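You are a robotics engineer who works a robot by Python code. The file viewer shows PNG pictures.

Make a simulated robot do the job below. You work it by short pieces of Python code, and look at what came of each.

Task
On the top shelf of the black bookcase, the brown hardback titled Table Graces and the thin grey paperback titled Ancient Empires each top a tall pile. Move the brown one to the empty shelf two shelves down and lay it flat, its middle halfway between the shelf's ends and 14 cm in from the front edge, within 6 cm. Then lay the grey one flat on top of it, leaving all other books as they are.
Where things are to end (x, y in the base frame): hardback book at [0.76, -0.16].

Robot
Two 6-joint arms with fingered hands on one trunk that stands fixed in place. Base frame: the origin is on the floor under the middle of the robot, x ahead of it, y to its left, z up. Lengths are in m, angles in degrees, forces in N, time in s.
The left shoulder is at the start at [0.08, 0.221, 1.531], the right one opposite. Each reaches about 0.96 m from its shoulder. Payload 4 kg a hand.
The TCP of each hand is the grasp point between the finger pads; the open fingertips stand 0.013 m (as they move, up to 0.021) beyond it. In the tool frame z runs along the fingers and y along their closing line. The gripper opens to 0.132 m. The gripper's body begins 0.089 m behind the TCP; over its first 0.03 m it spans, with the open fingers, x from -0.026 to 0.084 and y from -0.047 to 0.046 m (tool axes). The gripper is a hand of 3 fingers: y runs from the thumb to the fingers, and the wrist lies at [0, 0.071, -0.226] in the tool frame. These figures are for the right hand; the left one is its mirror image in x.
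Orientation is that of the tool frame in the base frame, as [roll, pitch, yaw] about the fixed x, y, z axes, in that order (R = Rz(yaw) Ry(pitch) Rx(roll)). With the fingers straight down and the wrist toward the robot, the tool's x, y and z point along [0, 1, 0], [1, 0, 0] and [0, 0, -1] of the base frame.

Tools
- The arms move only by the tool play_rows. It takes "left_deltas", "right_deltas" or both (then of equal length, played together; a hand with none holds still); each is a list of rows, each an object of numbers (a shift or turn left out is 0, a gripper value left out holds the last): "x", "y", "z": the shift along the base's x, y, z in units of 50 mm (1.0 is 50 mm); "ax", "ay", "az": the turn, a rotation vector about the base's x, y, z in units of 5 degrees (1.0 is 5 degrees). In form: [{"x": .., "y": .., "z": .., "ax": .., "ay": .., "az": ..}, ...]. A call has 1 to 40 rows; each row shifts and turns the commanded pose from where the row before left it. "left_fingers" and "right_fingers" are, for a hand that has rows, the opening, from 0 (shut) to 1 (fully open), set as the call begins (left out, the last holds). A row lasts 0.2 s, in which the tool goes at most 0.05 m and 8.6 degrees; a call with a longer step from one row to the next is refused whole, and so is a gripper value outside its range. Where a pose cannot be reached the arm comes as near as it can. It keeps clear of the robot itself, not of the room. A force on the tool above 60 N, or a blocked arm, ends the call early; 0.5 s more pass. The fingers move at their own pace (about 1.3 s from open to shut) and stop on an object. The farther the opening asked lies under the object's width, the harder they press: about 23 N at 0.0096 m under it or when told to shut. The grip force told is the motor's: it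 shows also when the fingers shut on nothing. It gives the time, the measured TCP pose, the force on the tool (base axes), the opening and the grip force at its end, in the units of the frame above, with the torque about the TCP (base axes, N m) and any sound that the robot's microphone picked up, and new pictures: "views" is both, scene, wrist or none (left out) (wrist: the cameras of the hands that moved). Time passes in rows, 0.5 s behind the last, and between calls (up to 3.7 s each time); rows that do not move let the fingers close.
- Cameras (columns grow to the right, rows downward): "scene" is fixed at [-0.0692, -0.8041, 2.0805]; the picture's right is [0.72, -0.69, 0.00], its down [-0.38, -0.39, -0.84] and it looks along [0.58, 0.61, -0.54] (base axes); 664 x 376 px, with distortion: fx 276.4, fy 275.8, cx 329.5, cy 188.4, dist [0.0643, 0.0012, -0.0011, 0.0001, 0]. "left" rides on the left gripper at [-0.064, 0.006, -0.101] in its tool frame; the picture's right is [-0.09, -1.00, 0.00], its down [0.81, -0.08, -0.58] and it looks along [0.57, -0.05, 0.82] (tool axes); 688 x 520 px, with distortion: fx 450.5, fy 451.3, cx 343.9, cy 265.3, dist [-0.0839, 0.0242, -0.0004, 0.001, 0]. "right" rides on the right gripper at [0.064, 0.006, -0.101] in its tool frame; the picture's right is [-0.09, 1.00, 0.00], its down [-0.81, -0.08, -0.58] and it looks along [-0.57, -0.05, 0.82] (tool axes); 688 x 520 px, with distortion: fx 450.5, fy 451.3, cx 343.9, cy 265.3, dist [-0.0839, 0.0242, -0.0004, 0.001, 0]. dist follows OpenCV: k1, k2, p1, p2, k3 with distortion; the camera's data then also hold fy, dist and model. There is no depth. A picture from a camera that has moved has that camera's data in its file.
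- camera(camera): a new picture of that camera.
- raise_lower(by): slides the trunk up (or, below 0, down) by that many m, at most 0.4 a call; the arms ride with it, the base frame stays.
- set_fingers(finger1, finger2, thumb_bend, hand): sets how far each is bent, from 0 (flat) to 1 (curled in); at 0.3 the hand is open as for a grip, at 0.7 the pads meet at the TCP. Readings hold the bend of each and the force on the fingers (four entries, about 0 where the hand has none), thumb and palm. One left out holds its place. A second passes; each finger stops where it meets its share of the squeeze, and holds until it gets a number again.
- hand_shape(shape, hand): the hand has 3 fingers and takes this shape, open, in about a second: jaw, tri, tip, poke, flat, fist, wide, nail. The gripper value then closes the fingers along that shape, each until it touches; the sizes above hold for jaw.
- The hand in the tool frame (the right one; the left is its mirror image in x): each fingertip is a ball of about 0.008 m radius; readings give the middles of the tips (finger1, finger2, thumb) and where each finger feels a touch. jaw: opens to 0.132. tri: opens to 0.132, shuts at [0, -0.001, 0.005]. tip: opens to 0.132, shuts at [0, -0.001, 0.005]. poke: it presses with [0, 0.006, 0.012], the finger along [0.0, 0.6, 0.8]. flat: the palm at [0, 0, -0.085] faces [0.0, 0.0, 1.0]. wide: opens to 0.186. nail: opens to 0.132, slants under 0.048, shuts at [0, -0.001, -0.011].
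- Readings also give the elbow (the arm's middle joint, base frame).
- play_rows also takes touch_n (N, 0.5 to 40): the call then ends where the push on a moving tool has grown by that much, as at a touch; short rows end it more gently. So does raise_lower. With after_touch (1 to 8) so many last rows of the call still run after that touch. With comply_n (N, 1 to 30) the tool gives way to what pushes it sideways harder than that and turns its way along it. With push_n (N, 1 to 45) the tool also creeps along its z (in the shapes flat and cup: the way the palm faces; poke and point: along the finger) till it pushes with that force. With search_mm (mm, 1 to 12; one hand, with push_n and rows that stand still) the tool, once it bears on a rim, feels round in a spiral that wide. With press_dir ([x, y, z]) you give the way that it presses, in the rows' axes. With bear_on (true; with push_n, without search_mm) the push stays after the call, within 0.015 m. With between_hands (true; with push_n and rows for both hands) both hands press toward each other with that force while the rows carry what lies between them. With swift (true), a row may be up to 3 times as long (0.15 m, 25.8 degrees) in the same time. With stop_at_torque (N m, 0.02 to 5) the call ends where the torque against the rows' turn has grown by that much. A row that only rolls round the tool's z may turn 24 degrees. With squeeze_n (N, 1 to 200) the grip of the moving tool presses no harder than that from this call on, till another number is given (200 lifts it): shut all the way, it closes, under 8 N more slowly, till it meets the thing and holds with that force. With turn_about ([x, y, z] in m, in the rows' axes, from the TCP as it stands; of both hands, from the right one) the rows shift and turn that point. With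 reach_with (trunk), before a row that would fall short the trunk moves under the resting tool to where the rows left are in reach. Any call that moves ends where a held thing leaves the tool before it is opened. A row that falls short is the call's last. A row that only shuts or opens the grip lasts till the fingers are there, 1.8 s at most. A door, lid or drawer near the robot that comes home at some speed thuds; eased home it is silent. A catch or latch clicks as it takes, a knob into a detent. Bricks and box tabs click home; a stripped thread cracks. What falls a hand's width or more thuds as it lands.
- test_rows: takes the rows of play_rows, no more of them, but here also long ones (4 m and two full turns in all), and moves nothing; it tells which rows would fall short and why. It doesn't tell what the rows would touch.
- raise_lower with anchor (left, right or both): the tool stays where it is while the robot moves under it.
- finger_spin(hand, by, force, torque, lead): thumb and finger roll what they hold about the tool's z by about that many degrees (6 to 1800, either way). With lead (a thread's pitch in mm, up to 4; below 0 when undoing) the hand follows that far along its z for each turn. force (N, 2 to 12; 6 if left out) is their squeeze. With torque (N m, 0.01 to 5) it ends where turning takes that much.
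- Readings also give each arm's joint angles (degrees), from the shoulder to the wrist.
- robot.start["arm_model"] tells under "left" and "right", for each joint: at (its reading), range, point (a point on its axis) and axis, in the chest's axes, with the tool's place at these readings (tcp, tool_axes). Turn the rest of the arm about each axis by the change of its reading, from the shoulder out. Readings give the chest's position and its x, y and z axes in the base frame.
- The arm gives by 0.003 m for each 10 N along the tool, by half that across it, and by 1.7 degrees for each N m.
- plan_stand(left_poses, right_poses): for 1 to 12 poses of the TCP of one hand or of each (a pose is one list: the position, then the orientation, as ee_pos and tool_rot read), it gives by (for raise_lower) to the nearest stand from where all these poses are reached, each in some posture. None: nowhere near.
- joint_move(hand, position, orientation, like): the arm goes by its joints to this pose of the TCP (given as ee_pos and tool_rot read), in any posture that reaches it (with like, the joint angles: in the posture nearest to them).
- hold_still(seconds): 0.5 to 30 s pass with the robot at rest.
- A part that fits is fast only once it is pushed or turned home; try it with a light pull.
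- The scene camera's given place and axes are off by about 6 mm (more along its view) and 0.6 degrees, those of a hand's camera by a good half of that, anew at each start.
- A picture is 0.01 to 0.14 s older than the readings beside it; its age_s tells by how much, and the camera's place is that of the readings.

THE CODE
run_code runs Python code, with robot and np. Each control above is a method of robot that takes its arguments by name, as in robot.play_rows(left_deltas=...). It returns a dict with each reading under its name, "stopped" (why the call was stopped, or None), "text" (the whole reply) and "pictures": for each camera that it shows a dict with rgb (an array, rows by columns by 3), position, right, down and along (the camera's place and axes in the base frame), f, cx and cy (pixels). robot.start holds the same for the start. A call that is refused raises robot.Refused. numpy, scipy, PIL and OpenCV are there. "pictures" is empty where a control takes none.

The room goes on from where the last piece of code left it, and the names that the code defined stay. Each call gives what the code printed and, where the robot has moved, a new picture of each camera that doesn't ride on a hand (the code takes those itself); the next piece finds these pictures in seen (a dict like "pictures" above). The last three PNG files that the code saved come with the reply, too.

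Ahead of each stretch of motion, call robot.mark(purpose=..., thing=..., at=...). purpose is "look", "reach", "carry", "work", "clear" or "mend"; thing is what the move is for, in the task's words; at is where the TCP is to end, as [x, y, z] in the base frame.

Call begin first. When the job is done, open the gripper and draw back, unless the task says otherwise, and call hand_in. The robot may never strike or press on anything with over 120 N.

Request:
begin()

```text
The code runs in /workdir/runs/start0.
time_s: 0.0
left_ee_pos: [0.3645, 0.2203, 0.8015]
left_tool_rot: [-179.9, 0.0, 90.0]
left_contact_force: [1.0, 1.4, 0.3]
left_wrist_torque: [0.03, 0.02, 0.01]
left_finger_gap: 0.1319
left_gripper_force: 0.1
left_shape: jaw
left_bend: [0.3, 0.3, 0.3]
left_finger forces: [0.0, 0.0, 0.0, 0.0, 0.1, 0.0]
left_fingertips: [[-0.0125, 0.074, 0.0045], [0.0124, 0.0742, 0.0047], [-0.0008, -0.0749, 0.0043]]
left_joint angles: [0.0, -0.7, 0.0, 75.4, 0.0, -114.6, 0.0]
left_elbow: [0.1152, 0.2222, 1.1539]
right_ee_pos: [0.364, -0.2199, 0.8026]
right_tool_rot: [180.0, 0.0, 90.1]
right_contact_force: [-0.1, 1.2, 0.5]
right_wrist_torque: [-0.01, -0.02, -0.04]
right_finger_gap: 0.1322
right_gripper_force: 0.1
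right_shape: jaw
right_bend: [0.3, 0.3, 0.3]
right_finger forces: [0.1, 0.0, 0.0, 0.0, 0.1, 0.0]
right_fingertips: [[0.0116, 0.0735, 0.0038], [-0.0119, 0.0741, 0.0052], [-0.0001, -0.0749, 0.0038]]
right_joint angles: [0.0, -0.8, 0.0, 75.5, 0.0, -114.7, 0.0]
right_elbow: [0.1127, -0.2225, 1.1552]
trunk travel left (down, up): [-0.783, 0.057]
chest position: [0.0026, 0.0005, 1.5302]
chest axes: [[1.0, 0.0, -0.0016], [0.0, 1.0, 0.0], [0.0016, 0.0, 1.0]]
at 0 s; pictures: scene
```

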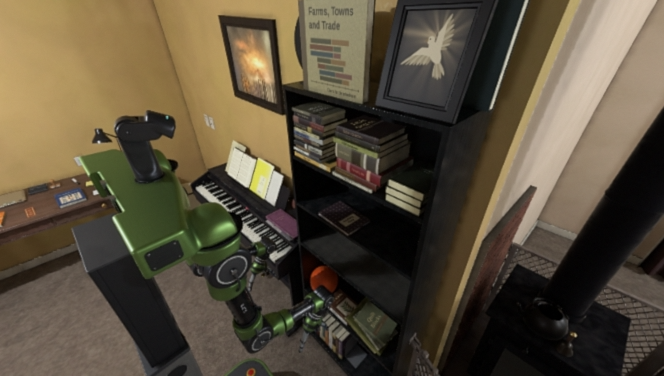

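```python
import numpy as np, cv2
from PIL import Image
print(robot.start.keys())
print(robot.start['arm_model'])
s=robot.camera(camera='scene')
print(s.keys(), s['text'])
P=s['pictures']['scene']
print({k:v for k,v in P.items() if k!='rgb'})
im=Image.fromarray(P['rgb'])
im.crop((260,60,480,240)).resize((1320,1080),Image.LANCZOS).save('a.png')
im.crop((260,170,480,376)).resize((1100,1030),Image.LANCZOS).save('b.png')
l=robot.camera(camera='left')['pictures']['left']; r=robot.camera(camera='right')['pictures']['right']
Image.fromarray(np.hstack([l['rgb'],r['rgb']])).save('c.png')
```

```text
dict_keys(['stopped', 'text', 'time_s', 'left_ee_pos', 'left_tool_rot', 'left_contact_force', 'left_wrist_torque', 'left_finger_gap', 'left_gripper_force', 'left_shape', 'left_bend', 'left_finger forces', 'left_fingertips', 'left_joint angles', 'left_elbow', 'right_ee_pos', 'right_tool_rot', 'right_contact_force', 'right_wrist_torque', 'right_finger_gap', 'right_gripper_force', 'right_shape', 'right_bend', 'right_finger forces', 'right_fingertips', 'right_joint angles', 'right_elbow', 'trunk travel left (down, up)', 'chest position', 'chest axes', 'pictures', 'arm_model'])
{'left': {'at': [0.0, -0.72, 0.0, 75.37, 0.0, -114.6, 0.0], 'range': [[-107.0, 107.0], [-66.0, 124.0], [0.0, 0.0], [2.0, 147.0], [-164.0, 164.0], [-115.0, 115.0], [-172.0, 172.0]], 'point': [[0.0773, 0.2208, 0.1039], [0.0775, 0.2208, 0.0003], [0.0763, 0.2208, -0.1122], [0.1113, 0.2208, -0.3751], [0.2069, 0.2208, -0.4405], [0.4313, 0.2208, -0.5018], [0.3864, 0.2209, -0.5555]], 'axis': [[-0.0016, 0.0, 1.0], [0.0, -1.0, 0.0], [0.0, 0.0, 0.0], [0.0, -1.0, 0.0], [-0.9647, 0.0, 0.2632], [0.0, -1.0, 0.0], [0.641, 0.0, 0.7676]], 'slides': [False, False, False, False, False, False, False], 'tcp': [0.3611, 0.2209, -0.7275],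 'tool_axes': [[0.0, 1.0, 0.0], [1.0, 0.0, 0.0024], [0.0024, 0.0, -1.0]]}, 'right': {'at': [0.0, -0.8, 0.0, 75.5, -0.01, -114.67, -0.01], 'range': [[-107.0, 107.0], [-66.0, 124.0], [0.0, 0.0], [2.0, 147.0], [-164.0, 164.0], [-115.0, 115.0], [-172.0, 172.0]], 'point': [[0.0773, -0.2208, 0.1039], [0.0775, -0.2208, 0.0003], [0.0761, -0.2208, -0.1122], [0.1108, -0.2208, -0.3752], [0.2065, -0.2208, -0.4405], [0.4309, -0.2208, -0.5015], [0.386, -0.2208, -0.5552]], 'axis': [[0.0016, 0.0, -1.0], [0.0, -1.0, 0.0], [0.0, 0.0, 0.0], [0.0, -1.0, 0.0], [0.965, 0.0, -0.2622], [0.0, -1.0, 0.0002], [-0.641, -0.0001, -0.7675]], 'slides': [False, False, False, False, False, False, False], 'tcp': [0.3607, -0.2208, -0.7272], 'tool_axes': [[-0.0002, 1.0, 0.0], [1.0, 0.0002, 0.0023], [0.0023, 0.0, -1.0]]}}
dict_keys(['stopped', 'text', 'taken', 'pictures']) taken
{'position': array([-0.0692, -0.8041,  2.0805]), 'right': array([ 0.7233, -0.6905,  0.    ]), 'down': array([-0.3762, -0.3941, -0.8385]), 'along': array([ 0.579 ,  0.6066, -0.5448]), 'f': 276.4, 'cx': 329.5, 'cy': 188.4, 'fy': 275.8, 'dist': array([ 0.0643,  0.0012, -0.0011,  0.0001,  0.    ]), 'model': 'radial', 'age_s': 0.085}
at 0 s; pictures: a.png, b.png, c.png
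```

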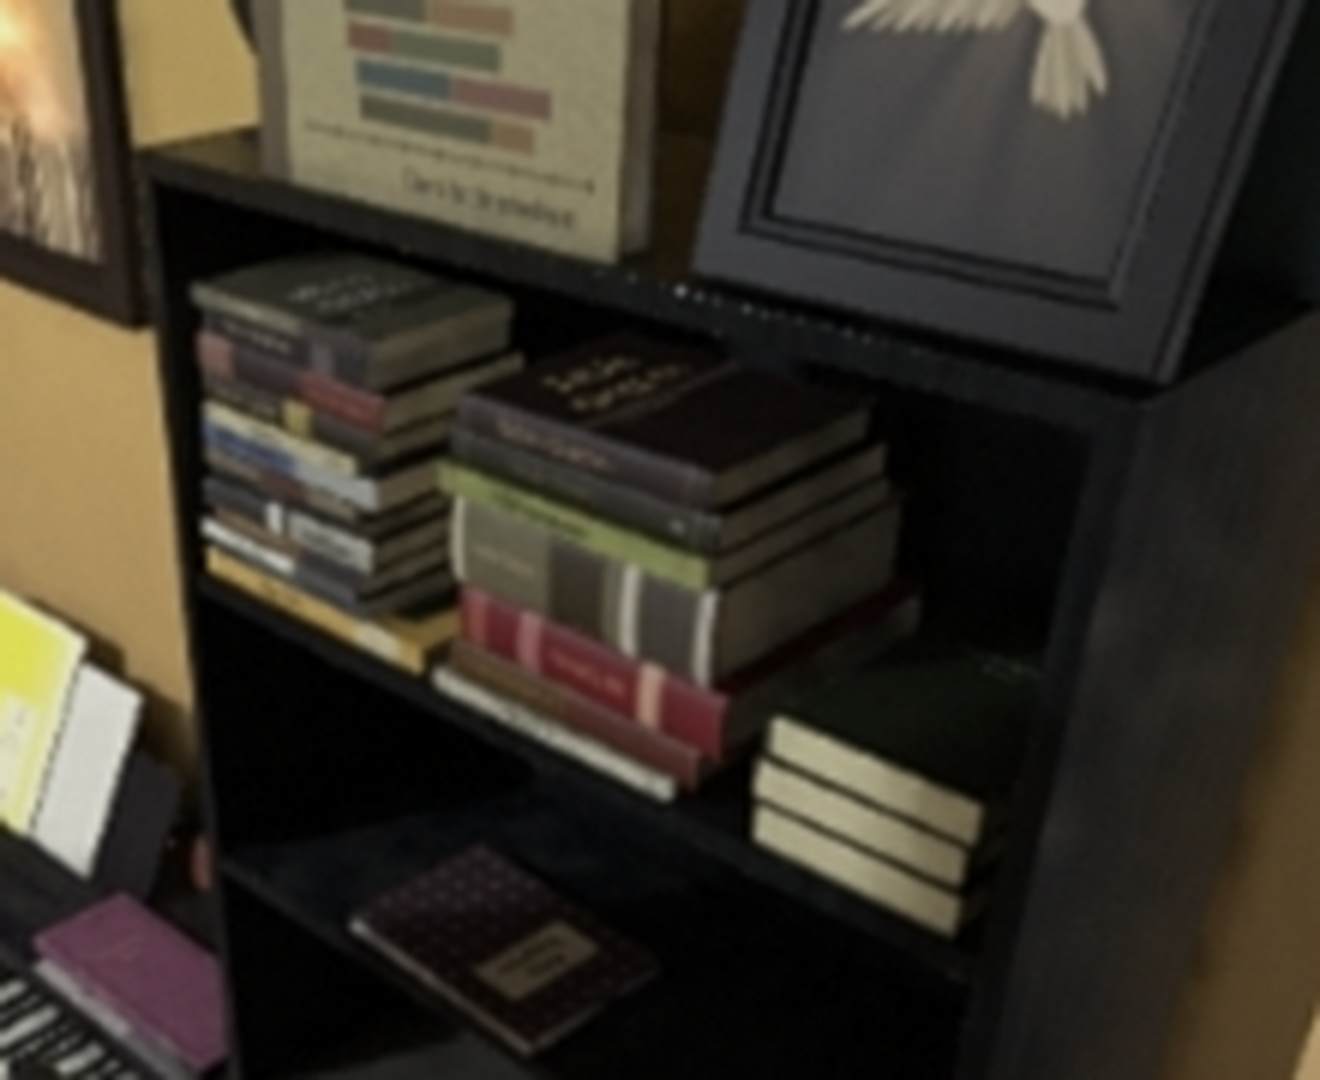

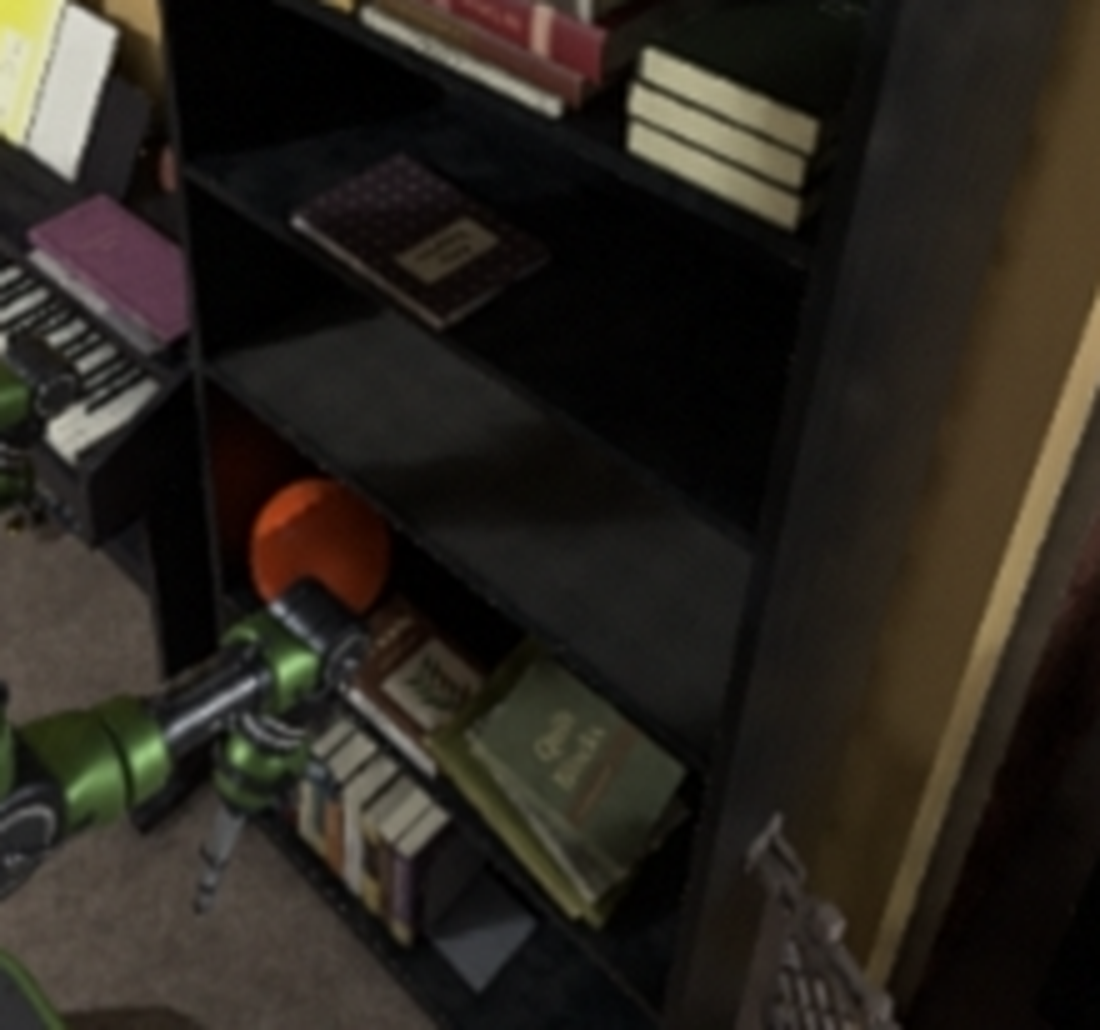

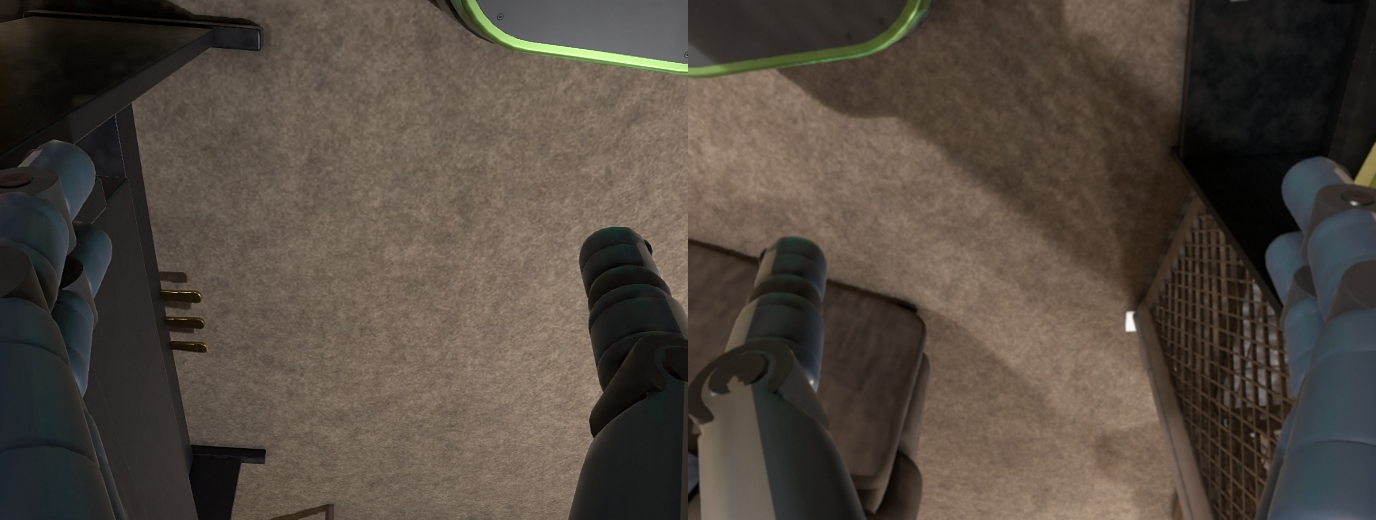

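```python
from scipy.spatial.transform import Rotation as Rot
def K(P): return np.array([[P['f'],0,P['cx']],[0,P.get('fy',P['f']),P['cy']],[0,0,1.]])
def ray(P,u,v):
    n=cv2.undistortPointsIter(np.array([[[u,v]]],float),K(P),np.array(P['dist'],float),None,None,(cv2.TERM_CRITERIA_COUNT|cv2.TERM_CRITERIA_EPS,50,1e-9))[0,0]
    d=n[0]*np.array(P['right'])+n[1]*np.array(P['down'])+np.array(P['along'])
    return np.array(P['position']),d/np.linalg.norm(d)
def hit(P,u,v,ax,val):
    o,d=ray(P,u,v); return o+d*(val-o[ax])/d[ax]
def proj(P,X):
    X=np.atleast_2d(np.array(X,float))-np.array(P['position'])
    C=np.stack([X@np.array(P['right']),X@np.array(P['down']),X@np.array(P['along'])],1)
    return cv2.projectPoints(C,np.zeros(3),np.zeros(3),K(P),np.array(P['dist'],float))[0][:,0]
def tri(*obs):
    A=np.zeros((3,3));b=np.zeros(3);R=[]
    for P,u,v in obs:
        o,d=ray(P,u,v);M=np.eye(3)-np.outer(d,d);A+=M;b+=M@o;R.append((M,o))
    X=np.linalg.solve(A,b)
    return X,[round(float(np.linalg.norm(M@(X-o))),4) for M,o in R]
def avg(cam,n=8):
    Ps=[robot.camera(camera=cam)['pictures'][cam] for i in range(n)]
    P=dict(Ps[0]);P['rgb']=np.mean([p['rgb'].astype(float) for p in Ps],0)
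    return P
def zoom(P,box,sc,name,gam=0.6,grid=10,pts=None):
    a=(255*(np.clip(P['rgb'],0,255)/255.)**gam).astype(np.uint8)
    x0,y0,x1,y1=box
    a=cv2.resize(a[y0:y1,x0:x1],None,fx=sc,fy=sc,interpolation=cv2.INTER_CUBIC)
    a=np.ascontiguousarray(a)
    if grid:
        for x in range((x0//grid+1)*grid,x1,grid):
            X=int((x-x0+.5)*sc);cv2.line(a,(X,0),(X,8),(255,255,0),1);cv2.putText(a,str(x),(X-12,20),0,0.4,(255,255,0),1)
        for y in range((y0//grid+1)*grid,y1,grid):
            Y=int((y-y0+.5)*sc);cv2.line(a,(0,Y),(8,Y),(255,255,0),1);cv2.putText(a,str(y),(10,Y+4),0,0.4,(255,255,0),1)
    if pts is not None:
        for u,v in pts:
            cv2.circle(a,(int((u-x0+.5)*sc),int((v-y0+.5)*sc)),3,(0,255,255),-1)
    Image.fromarray(a).save(name)
np.set_printoptions(precision=4,suppress=True)
S0=avg('scene',10)
print(np.abs(S0['rgb']-P['rgb']).mean())
zoom(S0,(275,75,465,225),7,'a.png',0.5)
zoom(S0,(275,180,465,376),6,'b.png',0.45)
Image.fromarray((255*(S0['rgb']/255)**0.6).astype(np.uint8)).resize((1328,752),Image.LANCZOS).save('c.png')
```

```text
0.6385841237289582
at 0 s; pictures: a.png, b.png, c.png
```

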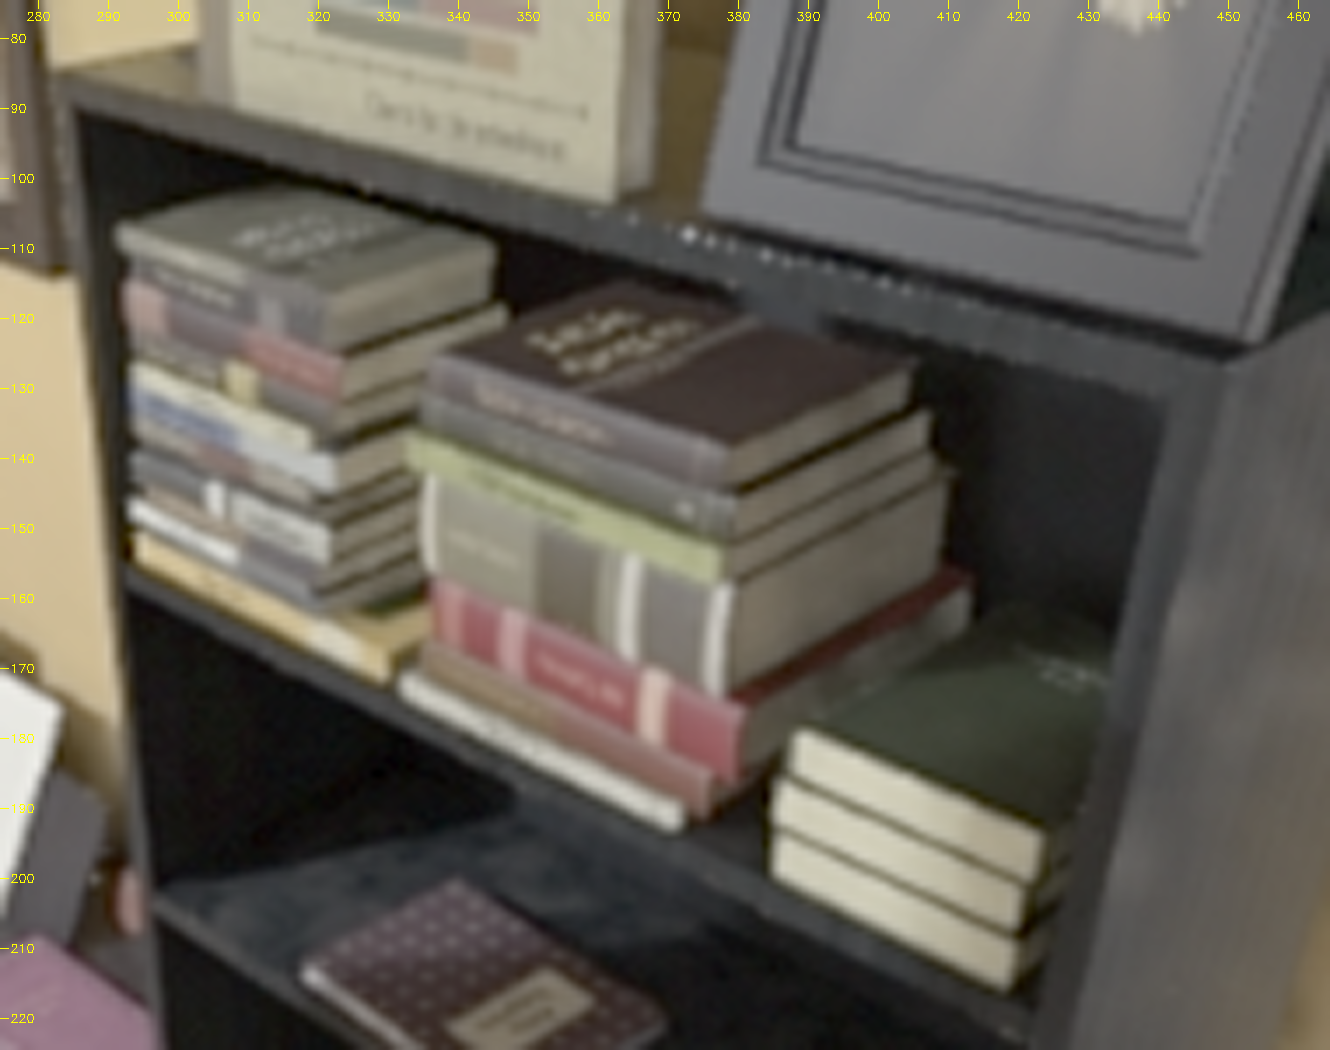

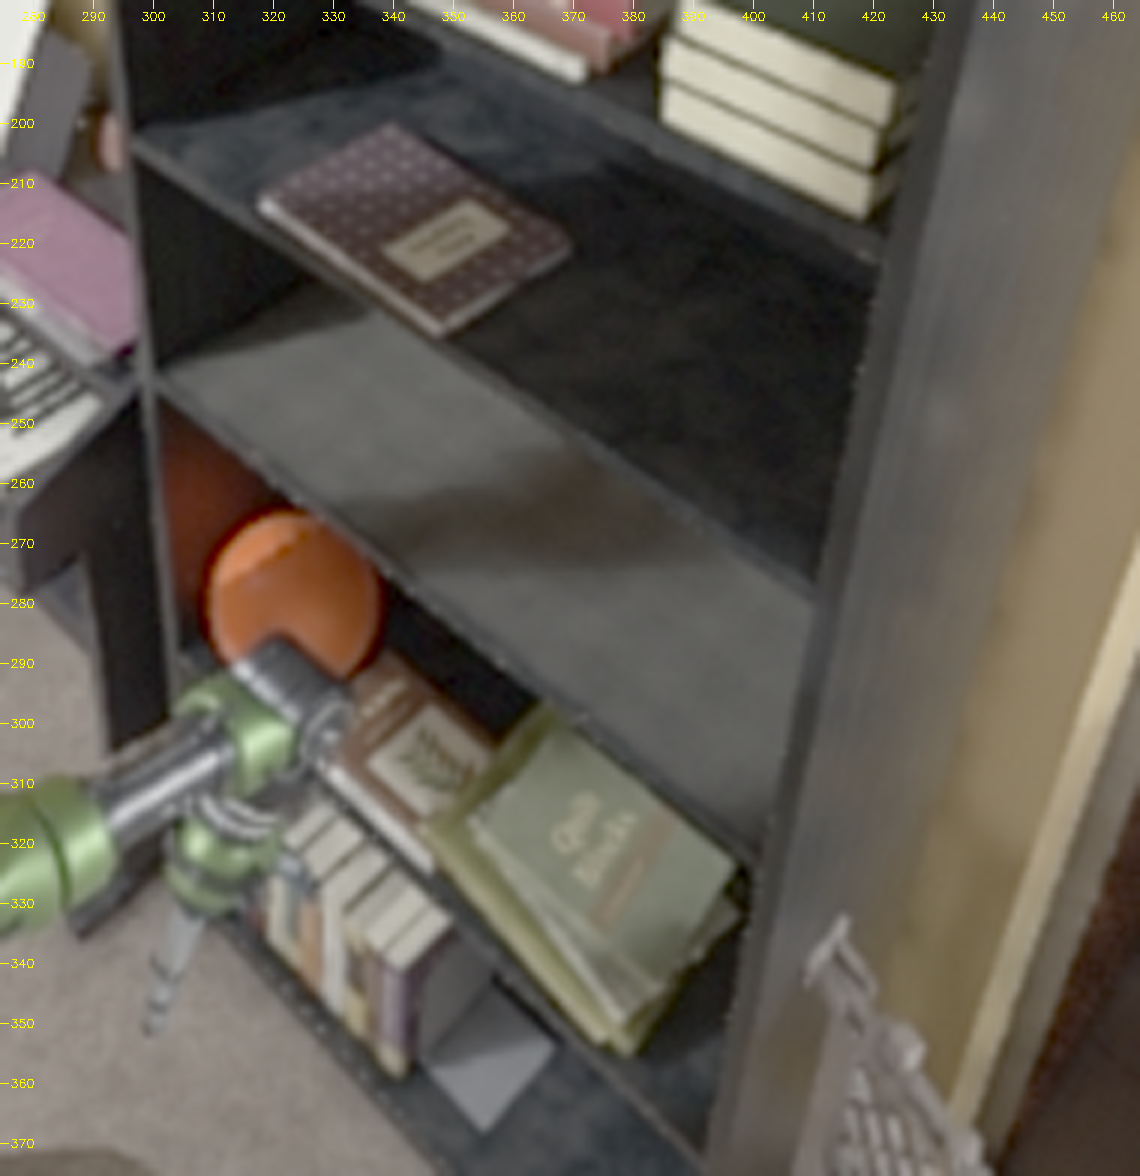

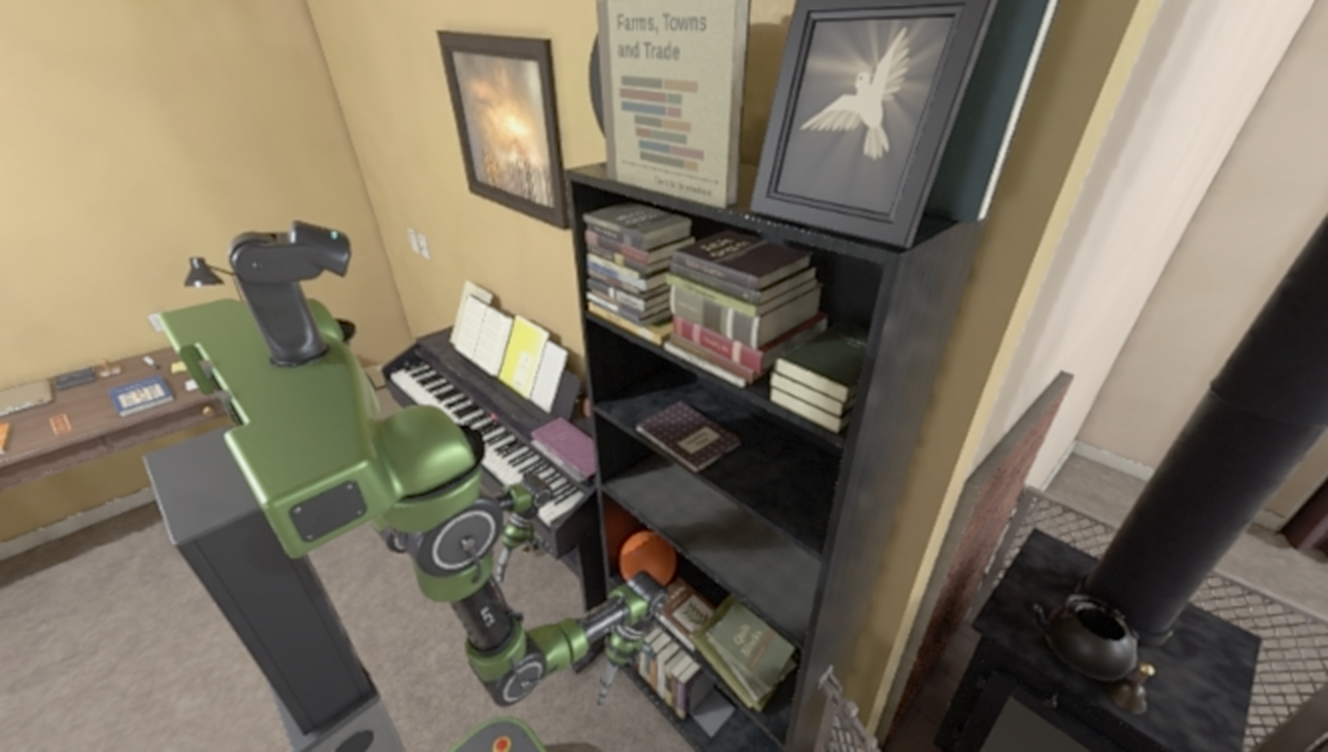

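```python
pts={'top L outer':(282,85.5),'top R outer':(450,126.5),'under top L':(285.5,90.5),'under top R':(441,132),
's1 L':(292,155),'s1 R':(422,220),'s2 L':(296.5,203),'s2 R':(410.5,277.5),'s3 L':(300.5,242),'s3 R':(400,324.5),
'brown TFL':(335.5,126),'brown TFR':(378.5,138.5),'brown BFR':(378.5,144.5),'grey TFL':(291.3,107),'grey TFR':(321.5,116.5),'grey BFR':(321.5,119),'2nd BFR':(321.5,125.5)}
for k,(u,v) in pts.items(): print(k,hit(S0,u,v,0,0.62))
R0=robot.camera(camera='right')['pictures']['right']
zoom(R0,(440,0,688,260),4,'a.png',0.5,20)
```

```text
top L outer [0.62   0.2031 1.8075]
top R outer [ 0.62   -0.5226  1.8256]
under top L [0.62   0.1813 1.7916]
under top R [ 0.62   -0.5035  1.8058]
s1 L [0.62   0.1745 1.5   ]
s1 R [ 0.62   -0.509   1.5121]
s2 L [0.62   0.1698 1.2217]
s2 R [ 0.62   -0.5148  1.2423]
s3 L [0.62   0.1607 0.9477]
s3 R [ 0.62   -0.5148  0.9455]
brown TFL [ 0.62   -0.1138  1.7195]
brown TFR [ 0.62   -0.3095  1.73  ]
brown BFR [ 0.62  -0.312  1.71 ]
grey TFL [0.62   0.1501 1.7309]
grey TFR [ 0.62   -0.0382  1.7364]
grey BFR [ 0.62   -0.038   1.7268]
2nd BFR [ 0.62   -0.0373  1.701 ]
at 0 s; pictures: a.png
```

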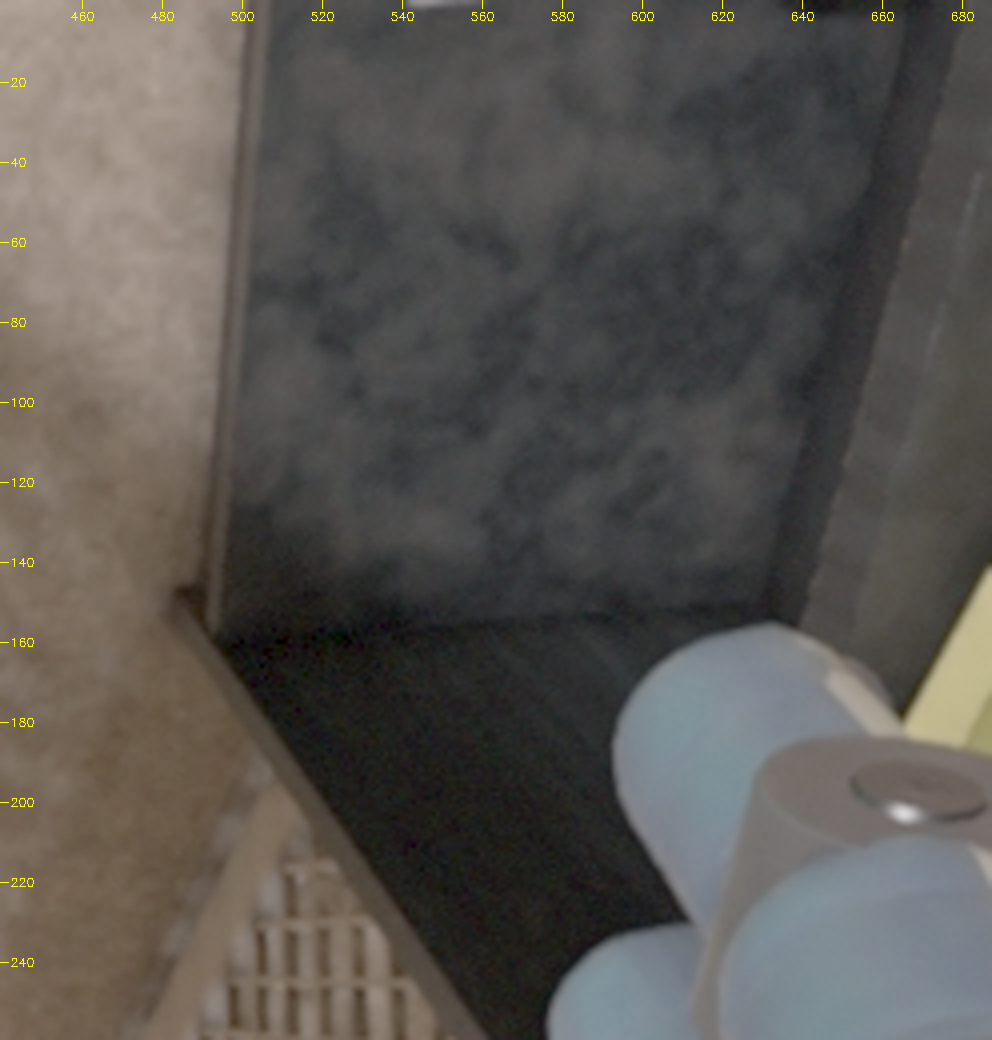

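```python
print(R0['position'])
print(hit(R0,484,149,2,0.0), hit(R0,492,158,2,0.08), hit(R0,501,0,2,0.08),hit(R0,494,158,2,0.1), hit(R0,505,0,2,0.1))
# edges: inner front edge of right side
for uv in [(495,161),(530,207),(561,259),(484,150),(520,206),(551,259)]:
    print(uv,hit(R0,*uv,0,0.62))
for uv in [(667,0),(630,150),(681,0),(641,152)]:
    print(uv,hit(R0,*uv,0,0.62),hit(R0,*uv,0,0.63))
```

```text
[ 0.3708 -0.1561  0.9025]
[ 0.6308 -0.5189  0.    ] [ 0.6248 -0.5063  0.08  ] [ 0.6183 -0.2336  0.08  ] [ 0.6224 -0.4981  0.1   ] [ 0.6186 -0.2322  0.1   ]
(495, 161) [ 0.62   -0.4977  0.1152]
(530, 207) [ 0.62   -0.4937  0.305 ]
(561, 259) [ 0.62   -0.5038  0.4289]
(484, 150) [ 0.62   -0.5057  0.0382]
(520, 206) [ 0.62   -0.5129  0.2653]
(551, 259) [ 0.62   -0.5221  0.4022]
(667, 0) [ 0.62   -0.2015  0.5111] [ 0.63   -0.2033  0.4954]
(630, 150) [ 0.62   -0.3243  0.5126] [ 0.63   -0.331   0.4969]
(681, 0) [ 0.62   -0.2002  0.5281] [ 0.63   -0.202   0.5131]
(641, 152) [ 0.62   -0.3197  0.5293] [ 0.63   -0.3263  0.5143]
at 0 s; pictures: none, as the robot has not moved
```

```python
from scipy.optimize import least_squares
AM=robot.start['arm_model']
def fk(side,q,cz=1.5302,full=False):
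    m=AM[side];R=np.eye(3);t=np.zeros(3);pts=[]
    for i in range(7):
        p=np.array(m['point'][i]);pts.append(R@p+t)
        a=np.array(m['axis'][i])
        if np.linalg.norm(a)<.5: continue
        Ri=Rot.from_rotvec(a/np.linalg.norm(a)*np.radians(q[i]-m['at'][i])).as_matrix()
        t=t+R@(p-Ri@p);R=R@Ri
    C=np.array(robot.start['chest axes']).T;c=np.array([0.0026,0.0005,cz])
    T=np.array(m['tool_axes']).T
    pos=C@(R@np.array(m['tcp'])+t)+c;Ro=C@R@T
    if full: return pos,Ro,[C@p+c for p in pts]
    return pos,Ro
idx=[0,1,3,4,5,6]
def ik(side,pos,R,q0,cz=1.5302,bounded=False):
    def f(x):
        q=np.zeros(7);q[idx]=x;p,Ro=fk(side,q,cz)
        return np.r_[(p-pos)*5,Rot.from_matrix(Ro@R.T).as_rotvec()]
    s=least_squares(f,np.array(q0,float)[idx],method='lm')
    q=np.zeros(7);q[idx]=s.x
    return q,np.linalg.norm(s.fun)
def TU(pitch=0,yaw=0,roll=0):
    # thumb up; pitch>0 points down
    R0=np.array([[0,-1,0],[0,0,-1],[1,0,0]],float).T
    return Rot.from_euler('xyz',[roll,pitch,yaw],degrees=True).as_matrix()@R0
def rpy(R): return Rot.from_matrix(R).as_euler('xyz',degrees=True)
print(fk('left',robot.start['left_joint angles']), np.linalg.det(TU()))
poses={'brown drag':([0.648,-0.21,1.665],TU(30)),'brown drag end':([0.598,-0.21,1.665],TU(30)),'brown pinch':([0.615,-0.21,1.705],TU(0)),'brown out':([0.48,-0.2,1.715],TU(0)),
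'grey drag':([0.648,0.056,1.67],TU(30)),'grey pinch':([0.615,0.056,1.72],TU(0)),'grey out':([0.48,0.056,1.73],TU(0)),
'low out':([0.48,-0.16,0.98],TU(0)),'low':([0.60,-0.16,0.956],TU(0)),'low push':([0.67,-0.16,1.03],TU(8))}
for side,q0 in (('left',[-40,30,0,110,-40,-60,150]),('left',[-40,30,0,110,40,-60,-150])):
  for k,(p,R) in poses.items():
    for cz in ([1.53] if p[2]>1.3 else [1.53,1.3,1.1,0.9]):
        q,e=ik(side,np.array(p),R,q0,cz)
        print(side,k,cz,q.round(0),round(e,4),fk(side,q,cz,True)[2][3].round(2))
```

```text
(array([0.363 , 0.2214, 0.8024]), array([[ 0.    ,  1.    ,  0.0017],
       [ 1.    ,  0.    ,  0.    ],
       [ 0.    ,  0.0017, -1.    ]])) 1.0
left brown drag 1.53 [-52.  68.   0.  86. -59. -65. 203.] 0.0 [ 0.3  -0.06  1.43]
left brown drag end 1.53 [-56.  66.   0.  93. -62. -69. 199.] 0.0 [ 0.28 -0.08  1.41]
left brown pinch 1.53 [-54.  56.   0.  95. -83. -39. 219.] 0.0 [ 0.27 -0.05  1.35]
left brown out 1.53 [-68.  52.   0. 111. -83. -46. 203.] 0.0 [ 0.2  -0.07  1.33]
left grey drag 1.53 [-26.  61.   0. 121. -26. -81. 179.] 0.0 [0.39 0.07 1.38]
left grey pinch 1.53 [-28.  48.   0. 130. -29. -49. 181.] 0.0 [0.35 0.08 1.31]
left grey out 1.53 [-44.  51.   0. 148. -36. -65. 166.] 0.0 [0.31 0.   1.32]
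left low out 1.53 [ -65.   28.    0.   12.  227. -103.  -37.] 0.0909 [0.17 0.03 1.22]
left low out 1.3 [ -65.    6.    0.   87. -132.  -70.  284.] 0.0 [0.11 0.15 0.93]
left low out 1.1 [ -65.   13.    0.  113. -116.  -51.  253.] 0.0 [0.13 0.11 0.74]
left low out 0.9 [-65.  35.   0. 121. -88. -44. 212.] 0.0 [ 0.18 -0.    0.61]
left low 1.53 [ -51.   31.    0.   12. -142.  -86.  329.] 0.275 [0.22 0.04 1.23]
left low 1.3 [ -52.   17.    0.   68. -138.  -66.  300.] 0.0 [0.17 0.11 0.95]
left low 1.1 [ -52.   20.    0.   98. -120.  -44.  269.] 0.0 [0.18 0.09 0.76]
left low 0.9 [-52.  37.   0. 108. -88. -37. 228.] 0.0 [0.24 0.02 0.62]
left low push 1.53 [ -46.   39.    0.   12. -142.  -79.  326.] 0.099 [0.26 0.03 1.26]
left low push 1.3 [ -47.   23.    0.   78. -124.  -48.  286.] 0.0 [0.2  0.09 0.97]
left low push 1.1 [-47.  32.   0.  97. -94. -38. 246.] 0.0 [0.24 0.05 0.8 ]
left low push 0.9 [-47.  54.   0.  98. -68. -42. 212.] 0.0 [ 0.3  -0.02  0.71]
left brown drag 1.53 [ -52.   68.    0.   86.  -59.  -65. -157.] 0.0 [ 0.3  -0.06  1.43]
left brown drag end 1.53 [ -56.   66.    0.   93.  -62.  -69. -161.] 0.0 [ 0.28 -0.08  1.41]
left brown pinch 1.53 [ -54.   56.    0.   95.  -83.  -39. -141.] 0.0 [ 0.27 -0.05  1.35]
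left brown out 1.53 [ -68.   52.    0.  111.  -83.  -46. -157.] 0.0 [ 0.2  -0.07  1.33]
left grey drag 1.53 [ -26.   61.    0.  121.  -26.  -81. -181.] 0.0 [0.39 0.07 1.38]
left grey pinch 1.53 [ -28.   48.    0.  130.  -29.  -49. -179.] 0.0 [0.35 0.08 1.31]
left grey out 1.53 [ -44.   51.    0.  148.  -36.  -65. -194.] 0.0 [0.31 0.   1.32]
left low out 1.53 [ -65.   28.    0.   12.   47.  103. -217.] 0.0906 [0.17 0.03 1.22]
left low out 1.3 [ -65.    6.    0.   87. -132.  -70.  -76.] 0.0 [0.11 0.15 0.93]
left low out 1.1 [ -65.   13.    0.  113. -116.  -51. -107.] 0.0 [0.13 0.11 0.74]
left low out 0.9 [ -65.   35.    0.  121.  -88.  -44. -148.] 0.0 [ 0.18 -0.    0.61]
left low 1.53 [ -51.   31.    0.   12. -322.   86.  149.] 0.2747 [0.22 0.04 1.23]
left low 1.3 [ -52.   17.    0.   68. -138.  -66.  -60.] 0.0 [0.17 0.11 0.95]
left low 1.1 [ -52.   20.    0.   98. -120.  -44.  -91.] 0.0 [0.18 0.09 0.76]
left low 0.9 [ -52.   37.    0.  108.  -88.  -37. -132.] 0.0 [0.24 0.02 0.62]
left low push 1.53 [ -46.   39.    0.   12. -142.  -79.  -34.] 0.099 [0.26 0.03 1.26]
left low push 1.3 [ -47.   23.    0.   78. -124.  -48.  -74.] 0.0 [0.2  0.09 0.97]
left low push 1.1 [ -47.   32.    0.   97.  -94.  -38. -114.] 0.0 [0.24 0.05 0.8 ]
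left low push 0.9 [ -47.   54.    0.   98.  -68.  -42. -148.] 0.0 [ 0.3  -0.02  0.71]
at 0 s; pictures: none, as the robot has not moved
```

```python
def mk(y0):
  return {'look':([0.50,-0.19,1.70],TU(25,y0)),'brown drag':([0.65,-0.20,1.665],TU(32,y0)),'brown drag end':([0.598,-0.20,1.665],TU(32,y0)),'brown pinch':([0.615,-0.20,1.705],TU(0,y0)),'brown out':([0.48,-0.19,1.715],TU(0,y0)),
'grey drag':([0.648,0.056,1.67],TU(32,y0)),'grey pinch':([0.615,0.056,1.72],TU(0,y0)),'grey out':([0.48,0.056,1.73],TU(0,y0)),
'mid':([0.48,-0.16,1.5],TU(0,y0)),'mid2':([0.48,-0.16,1.3],TU(0,y0)),'mid3':([0.48,-0.16,1.15],TU(0,y0)),
'low out':([0.48,-0.15,0.98],TU(0,y0)),'low':([0.60,-0.15,0.956],TU(0,y0)),'low push':([0.67,-0.16,1.03],TU(8,y0)),'low push0':([0.67,-0.16,1.03],TU(8,0)),'low grey':([0.67,-0.16,0.99],TU(12,y0))}
for y0 in (-20,):
  for cz in (1.53,1.4,1.3):
    q=np.array([-10,50,0,110,150,60,10.])
    print(y0,cz)
    for k,(p,R) in mk(y0).items():
        q1,e=ik('right',np.array(p),R,q,cz)
        if e<1e-3:q=q1
        print('  ',k,q1.round(0),round(e,4),fk('right',q1,cz,True)[2][3].round(2))
# base outline from hand cameras
L0=robot.camera(camera='left')['pictures']['left']
for z in (0.25,0.3,0.35):
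    print(z,[hit(R0,u,v,2,z).round(3) for u,v in [(0,77),(200,50),(235,20)]],[hit(L0,u,v,2,z).round(3) for u,v in [(687,70),(520,55),(460,20)]])
```

```text
-20 1.53
   look [-29.  66.   0. 142. 133.  94. -21.] 0.0 [ 0.39 -0.05  1.41]
   brown drag [-16.  61.   0. 122. 145.  84.  -2.] 0.0 [ 0.41 -0.13  1.38]
   brown drag end [-18.  61.   0. 130. 142.  91.  -7.] 0.0 [ 0.41 -0.11  1.38]
   brown pinch [-17.  45.   0. 134. 143.  49.   1.] 0.0 [ 0.36 -0.14  1.29]
   brown out [-30.  49.   0. 153. 140.  66. -18.] 0.0 [ 0.35 -0.07  1.31]
   grey drag [-45.  67.   0.  96. 111.  75.  17.] 0.0 [0.33 0.03 1.42]
   grey pinch [-48.  54.   0. 106.  94.  45.  26.] 0.0 [0.3  0.02 1.34]
   grey out [-62.  51.   0. 121.  91.  49.  10.] 0.0 [0.23 0.06 1.33]
   mid [-36.  -2.   0. 151.  94.  40.  42.] 0.0 [ 0.1  -0.2   1.15]
   mid2 [-36. -22.   0. 129.  52.  54.  99.] 0.0 [-0.01 -0.28  1.17]
   mid3 [-36. -21.   0. 103.  42.  71. 120.] 0.0 [-0.   -0.28  1.17]
   low out [-38.  -6.   0.  58.  41.  95. 138.] 0.0 [ 0.08 -0.22  1.15]
   low [-26.  22.   0.  12.  34. 102. 156.] 0.0276 [ 0.24 -0.14  1.2 ]
   low push [-21.  10.   0.  56.  36.  68. 140.] 0.0 [ 0.17 -0.18  1.17]
   low push0 [-10.   3.   0.  64.  10.  55. 169.] 0.0 [ 0.14 -0.21  1.16]
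   low grey [-21.  12.   0.  47.  38.  70. 143.] 0.0 [ 0.19 -0.18  1.17]
-20 1.4
   look [-29.  87.   0. 124. 133.  97. -24.] 0.0 [ 0.41 -0.04  1.42]
   brown drag [-16.  81.   0. 106. 145.  88.  -4.] 0.0 [ 0.44 -0.12  1.38]
   brown drag end [-18.  82.   0. 114. 142.  95. -10.] 0.0 [ 0.44 -0.1   1.39]
   brown pinch [-17.  67.   0. 123. 147.  58.  -7.] 0.0 [ 0.43 -0.12  1.29]
   brown out [-30.  75.   0. 139. 143.  74. -26.] 0.0 [ 0.4  -0.04  1.34]
   grey drag [-45.  85.   0.  80. 112.  76.  14.] 0.0 [0.35 0.05 1.41]
   grey pinch [-48.  72.   0.  95. 102.  46.  16.] 0.0 [0.33 0.05 1.32]
   grey out [-62.  71.   0. 109.  99.  50.  -1.] 0.0 [0.25 0.1  1.32]
   mid [-36.  28.   0. 154. 125.  51.  -2.] 0.0 [ 0.25 -0.1   1.09]
   mid2 [-36. -13.   0. 145.  74.  41.  67.] 0.0 [ 0.04 -0.25  1.03]
   mid3 [-36. -23.   0. 126.  50.  56. 102.] 0.0 [-0.01 -0.28  1.04]
   low out [-38. -18.   0.  94.  42.  77. 122.] 0.0 [ 0.02 -0.27  1.03]
   low [-26.  -2.   0.  74.  35.  71. 134.] 0.0 [ 0.1  -0.21  1.02]
   low push [-21.   2.   0.  88.  46.  50. 121.] 0.0 [ 0.13 -0.2   1.03]
   low push0 [-10.  -3.   0.  94.  15.  32. 162.] 0.0 [ 0.1  -0.22  1.02]
   low grey [-21.   3.   0.  84.  49.  50. 122.] 0.0 [ 0.13 -0.2   1.03]
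-20 1.3
   look [-29. 102.   0. 107. 133.  95. -21.] 0.0 [ 0.39 -0.05  1.41]
   brown drag [-16.  97.   0.  90. 145.  87.  -4.] 0.0 [ 0.44 -0.12  1.38]
   brown drag end [-18.  97.   0.  97. 142.  93.  -9.] 0.0 [ 0.43 -0.11  1.38]
   brown pinch [-17.  83.   0. 110. 148.  61.  -9.] 0.0 [ 0.44 -0.11  1.29]
   brown out [-30.  90.   0. 124. 143.  75. -26.] 0.0 [ 0.41 -0.03  1.34]
   grey drag [-45. 102.   0.  60. 111.  75.  17.] 0.0 [0.33 0.03 1.42]
   grey pinch [-48.  87.   0.  82. 103.  47.  14.] 0.0 [0.33 0.06 1.32]
   grey out [-62.  87.   0.  96. 100.  50.  -3.] 0.0 [0.26 0.11 1.32]
   mid [-36.  51.   0. 149. 134.  63. -19.] 0.0 [ 0.34 -0.03  1.1 ]
   mid2 [-36.   4.   0. 153. 103.  41.  30.] 0.0 [ 0.13 -0.18  0.93]
   mid3 [-36. -18.   0. 139.  63.  45.  82.] 0.0 [ 0.02 -0.27  0.93]
   low out [-38. -22.   0. 113.  46.  65. 111.] 0.0 [-0.   -0.28  0.94]
   low [-26.  -6.   0.  96.  40.  58. 122.] 0.0 [ 0.08 -0.22  0.92]
   low push [-21.   3.   0. 104.  60.  40. 102.] 0.0 [ 0.13 -0.2   0.93]
   low push0 [-10.  -2.   0. 110.  29.  17. 147.] 0.0 [ 0.1  -0.22  0.92]
   low grey [-21.   2.   0. 101.  62.  41. 103.] 0.0 [ 0.13 -0.2   0.93]
0.25 [array([-0.132, -0.239,  0.25 ]), array([ 0.167, -0.24 ,  0.25 ]), array([ 0.222, -0.21 ,  0.25 ])] [array([-0.126,  0.233,  0.25 ]), array([0.12 , 0.243, 0.25 ]), array([0.211, 0.209, 0.25 ])]
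0.3 [array([-0.093, -0.233,  0.3  ]), array([ 0.182, -0.234,  0.3  ]), array([ 0.234, -0.205,  0.3  ])] [array([-0.088,  0.227,  0.3  ]), array([0.139, 0.236, 0.3  ]), array([0.224, 0.205, 0.3  ])]
0.35 [array([-0.055, -0.227,  0.35 ]), array([ 0.198, -0.228,  0.35 ]), array([ 0.245, -0.201,  0.35 ])] [array([-0.05 ,  0.221,  0.35 ]), array([0.158, 0.229, 0.35 ]), array([0.236, 0.201, 0.35 ])]
at 0 s; pictures: none, as the robot has not moved
```

```python
def chain(side,q,seq):
    for k,p,R,cz in seq:
        q1,e=ik(side,np.array(p),R,q,cz)
        if e<1e-3:q=q1
        F=fk(side,q1,cz,True)[2]
        print('  ',k,cz,q1.round(0),round(e,4),'elbow',F[3].round(2),'wrist',F[5].round(2))
    return q
c1=1.53;c2=1.19
seq=[('look',[0.47,-0.10,1.72],TU(15),c1),('pre',[0.55,-0.21,1.69],TU(32),c1),('drag',[0.65,-0.21,1.665],TU(32),c1),('drag end',[0.598,-0.21,1.665],TU(32),c1),('pinch',[0.615,-0.21,1.705],TU(0),c1),('out',[0.48,-0.2,1.715],TU(0),c1),
('mid',[0.48,-0.18,1.5],TU(0),c1),('mid2',[0.48,-0.16,1.34],TU(0),c1),('low out',[0.48,-0.16,1.0],TU(0),c2),('low',[0.60,-0.16,0.956],TU(0),c2),('push',[0.67,-0.16,1.03],TU(8),c2),
('back',[0.52,-0.16,1.06],TU(8),c2),('up',[0.52,-0.1,1.3],TU(8,10),c2),('up2',[0.52,-0.0,1.55],TU(15,10),c2),('glook',[0.5,0.06,1.72],TU(15,10),c2),('gdrag',[0.648,0.056,1.69],TU(32,10),c2),('gdrag end',[0.598,0.056,1.67],TU(32,10),c2),('gpinch',[0.615,0.056,1.72],TU(0,10),c2),('gout',[0.48,0.04,1.73],TU(0,10),c2),
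('gmid',[0.48,-0.04,1.5],TU(0,10),c2),('gmid2',[0.48,-0.12,1.25],TU(0,10),c2),('glow out',[0.5,-0.16,1.03],TU(5,10),c2),('glow',[0.67,-0.16,0.99],TU(12,10),c2)]
chain('left',np.array([-50,60,0,110,130,60,10.]),seq)
q0=np.array(robot.start['left_joint angles'])
for tgt in ([0.47,-0.10,1.72],[0.44,-0.12,1.72]):
    q1,e=ik('left',np.array(tgt),TU(15),[-50,60,0,110,130,60,10.])
    print(q1,e)
    p0=fk('left',q0)[0];p1=np.array(tgt);d=(p1-p0)/np.linalg.norm(p1-p0)
    for t in np.linspace(0,1,11):
        p,R,F=fk('left',q0+(q1-q0)*t,full=True)
        print(round(t,1),p.round(2),'dev',round(np.linalg.norm(np.cross(p-p0,d)),2),'wrist',F[5].round(2),'z',R[:,2].round(2))
```

```text
look 1.53 [-64.  58.   0. 125. 117.  67.  -3.] 0.0 elbow [ 0.23 -0.08  1.37] wrist [ 0.23 -0.1   1.71]
   pre 1.53 [-61.  69.   0.  95. 116.  75.  14.] 0.0 elbow [ 0.26 -0.1   1.43] wrist [ 0.32 -0.21  1.75]
   drag 1.53 [-52.  70.   0.  84. 122.  67.  22.] 0.0 elbow [ 0.31 -0.06  1.43] wrist [ 0.42 -0.21  1.72]
   drag end 1.53 [-56.  67.   0.  92. 119.  71.  19.] 0.0 elbow [ 0.28 -0.08  1.42] wrist [ 0.37 -0.21  1.72]
   pinch 1.53 [-54.  56.   0.  95.  97.  39.  39.] 0.0 elbow [ 0.27 -0.05  1.35] wrist [ 0.39 -0.21  1.63]
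   out 1.53 [-68.  52.   0. 111.  97.  46.  22.] 0.0 elbow [ 0.2  -0.07  1.33] wrist [ 0.25 -0.2   1.64]
   mid 1.53 [-67.  23.   0. 115.  74.  47.  57.] 0.0 elbow [0.15 0.06 1.2 ] wrist [ 0.25 -0.18  1.43]
   mid2 1.53 [-65.   8.   0. 106.  57.  56.  85.] 0.0 elbow [0.12 0.14 1.16] wrist [ 0.25 -0.16  1.27]
   low out 1.19 [-65.   8.   0. 106.  57.  56.  85.] 0.0 elbow [0.12 0.14 0.82] wrist [ 0.25 -0.16  0.93]
   low 1.19 [-52.  16.   0.  88.  50.  53. 104.] 0.0 elbow [0.17 0.11 0.84] wrist [ 0.37 -0.16  0.89]
   push 1.19 [-47.  26.   0.  91.  71.  41.  85.] 0.0 elbow [0.22 0.08 0.87] wrist [ 0.44 -0.16  0.99]
   back 1.19 [-62.  16.   0. 112.  77.  50.  65.] 0.0 elbow [0.15 0.1  0.84] wrist [ 0.29 -0.16  1.02]
   up 1.19 [-60.  43.   0. 120.  99.  54.  19.] 0.0 elbow [ 0.22 -0.03  0.94] wrist [ 0.29 -0.14  1.26]
   up2 1.19 [-52.  85.   0. 108. 123.  72. -12.] 0.0 elbow [ 0.31 -0.07  1.2 ] wrist [ 0.29 -0.04  1.54]
   glook 1.19 [-47. 113.   0.  83. 128.  74. -14.] 0.0 elbow [ 0.31 -0.02  1.37] wrist [0.27 0.02 1.71]
   gdrag 1.19 [-31. 122.   0.  47. 138.  74.   7.] 0.0 elbow [0.34 0.07 1.42] wrist [0.42 0.02 1.75]
   gdrag end 1.19 [-35. 116.   0.  65. 135.  82.  -0.] 0.0 elbow [0.34 0.04 1.39] wrist [0.37 0.02 1.73]
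   gpinch 1.19 [-33. 102.   0.  82. 139.  53.  -3.] 0.0 elbow [0.38 0.03 1.31] wrist [0.39 0.02 1.65]
   gout 1.19 [-51. 105.   0.  93. 129.  60. -18.] 0.0 elbow [ 0.3  -0.05  1.32] wrist [0.26 0.   1.66]
   gmid 1.19 [-59.  68.   0. 120. 117.  53. -10.] 0.0 elbow [ 0.26 -0.09  1.09] wrist [ 0.26 -0.08  1.43]
   gmid2 1.19 [-65.  32.   0. 121.  81.  48.  36.] 0.0 elbow [0.18 0.01 0.89] wrist [ 0.26 -0.16  1.18]
   glow out 1.19 [-65.  17.   0. 102.  63.  62.  72.] 0.0 elbow [0.14 0.09 0.84] wrist [ 0.27 -0.2   0.98]
   glow 1.19 [-50.  30.   0.  81.  70.  54.  84.] 0.0 elbow [0.22 0.05 0.88] wrist [ 0.44 -0.2   0.97]
[-64.406   58.4193   0.     125.114  117.0184  66.5672  -3.4709] 1.3131759428237814e-15
0.0 [0.36 0.22 0.8 ] dev 0.0 wrist [0.43 0.22 1.03] z [ 0.  0. -1.]
0.1 [0.53 0.12 0.87] dev 0.17 wrist [0.49 0.18 1.1 ] z [ 0.47 -0.23 -0.86]
0.2 [0.65 0.01 1.01] dev 0.29 wrist [0.52 0.12 1.17] z [ 0.77 -0.44 -0.47]
0.3 [ 0.71 -0.09  1.19] dev 0.34 wrist [0.54 0.06 1.25] z [ 0.85 -0.52  0.02]
0.4 [ 0.7  -0.15  1.39] dev 0.31 wrist [0.53 0.   1.33] z [ 0.78 -0.42  0.46]
0.5 [ 0.66 -0.15  1.55] dev 0.23 wrist [ 0.51 -0.05  1.41] z [ 0.67 -0.15  0.73]
0.6 [ 0.6  -0.12  1.67] dev 0.14 wrist [ 0.47 -0.09  1.48] z [0.61 0.17 0.77]
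0.7 [ 0.56 -0.07  1.73] dev 0.09 wrist [ 0.41 -0.11  1.55] z [0.68 0.42 0.6 ]
0.8 [ 0.53 -0.05  1.75] dev 0.09 wrist [ 0.35 -0.12  1.61] z [0.82 0.48 0.31]
0.9 [ 0.51 -0.06  1.74] dev 0.06 wrist [ 0.29 -0.12  1.67] z [ 0.95  0.32 -0.  ]
1.0 [ 0.47 -0.1   1.72] dev 0.0 wrist [ 0.23 -0.1   1.71] z [ 0.97 -0.   -0.26]
[-70.0495  58.4851   0.     123.9396 110.9886  65.8491  -2.4956] 9.586286189499626e-16
0.0 [0.36 0.22 0.8 ] dev 0.0 wrist [0.43 0.22 1.03] z [ 0.  0. -1.]
0.1 [0.53 0.12 0.87] dev 0.17 wrist [0.49 0.17 1.1 ] z [ 0.46 -0.22 -0.86]
0.2 [0.65 0.   1.  ] dev 0.3 wrist [0.52 0.11 1.17] z [ 0.76 -0.44 -0.49]
0.3 [ 0.7  -0.1   1.19] dev 0.35 wrist [0.53 0.05 1.25] z [ 0.84 -0.54 -0.  ]
0.4 [ 0.69 -0.17  1.38] dev 0.32 wrist [ 0.52 -0.01  1.33] z [ 0.77 -0.45  0.45]
0.5 [ 0.64 -0.18  1.55] dev 0.24 wrist [ 0.49 -0.07  1.4 ] z [ 0.66 -0.2   0.73]
0.6 [ 0.58 -0.15  1.67] dev 0.15 wrist [ 0.45 -0.11  1.48] z [0.61 0.13 0.78]
0.7 [ 0.54 -0.11  1.73] dev 0.1 wrist [ 0.39 -0.14  1.55] z [0.67 0.39 0.63]
0.8 [ 0.51 -0.08  1.75] dev 0.08 wrist [ 0.33 -0.15  1.61] z [0.82 0.46 0.34]
0.9 [ 0.48 -0.08  1.74] dev 0.06 wrist [ 0.26 -0.14  1.67] z [0.95 0.31 0.02]
1.0 [ 0.44 -0.12  1.72] dev 0.0 wrist [ 0.2  -0.12  1.71] z [ 0.97  0.   -0.26]
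at 0 s; pictures: none, as the robot has not moved
```

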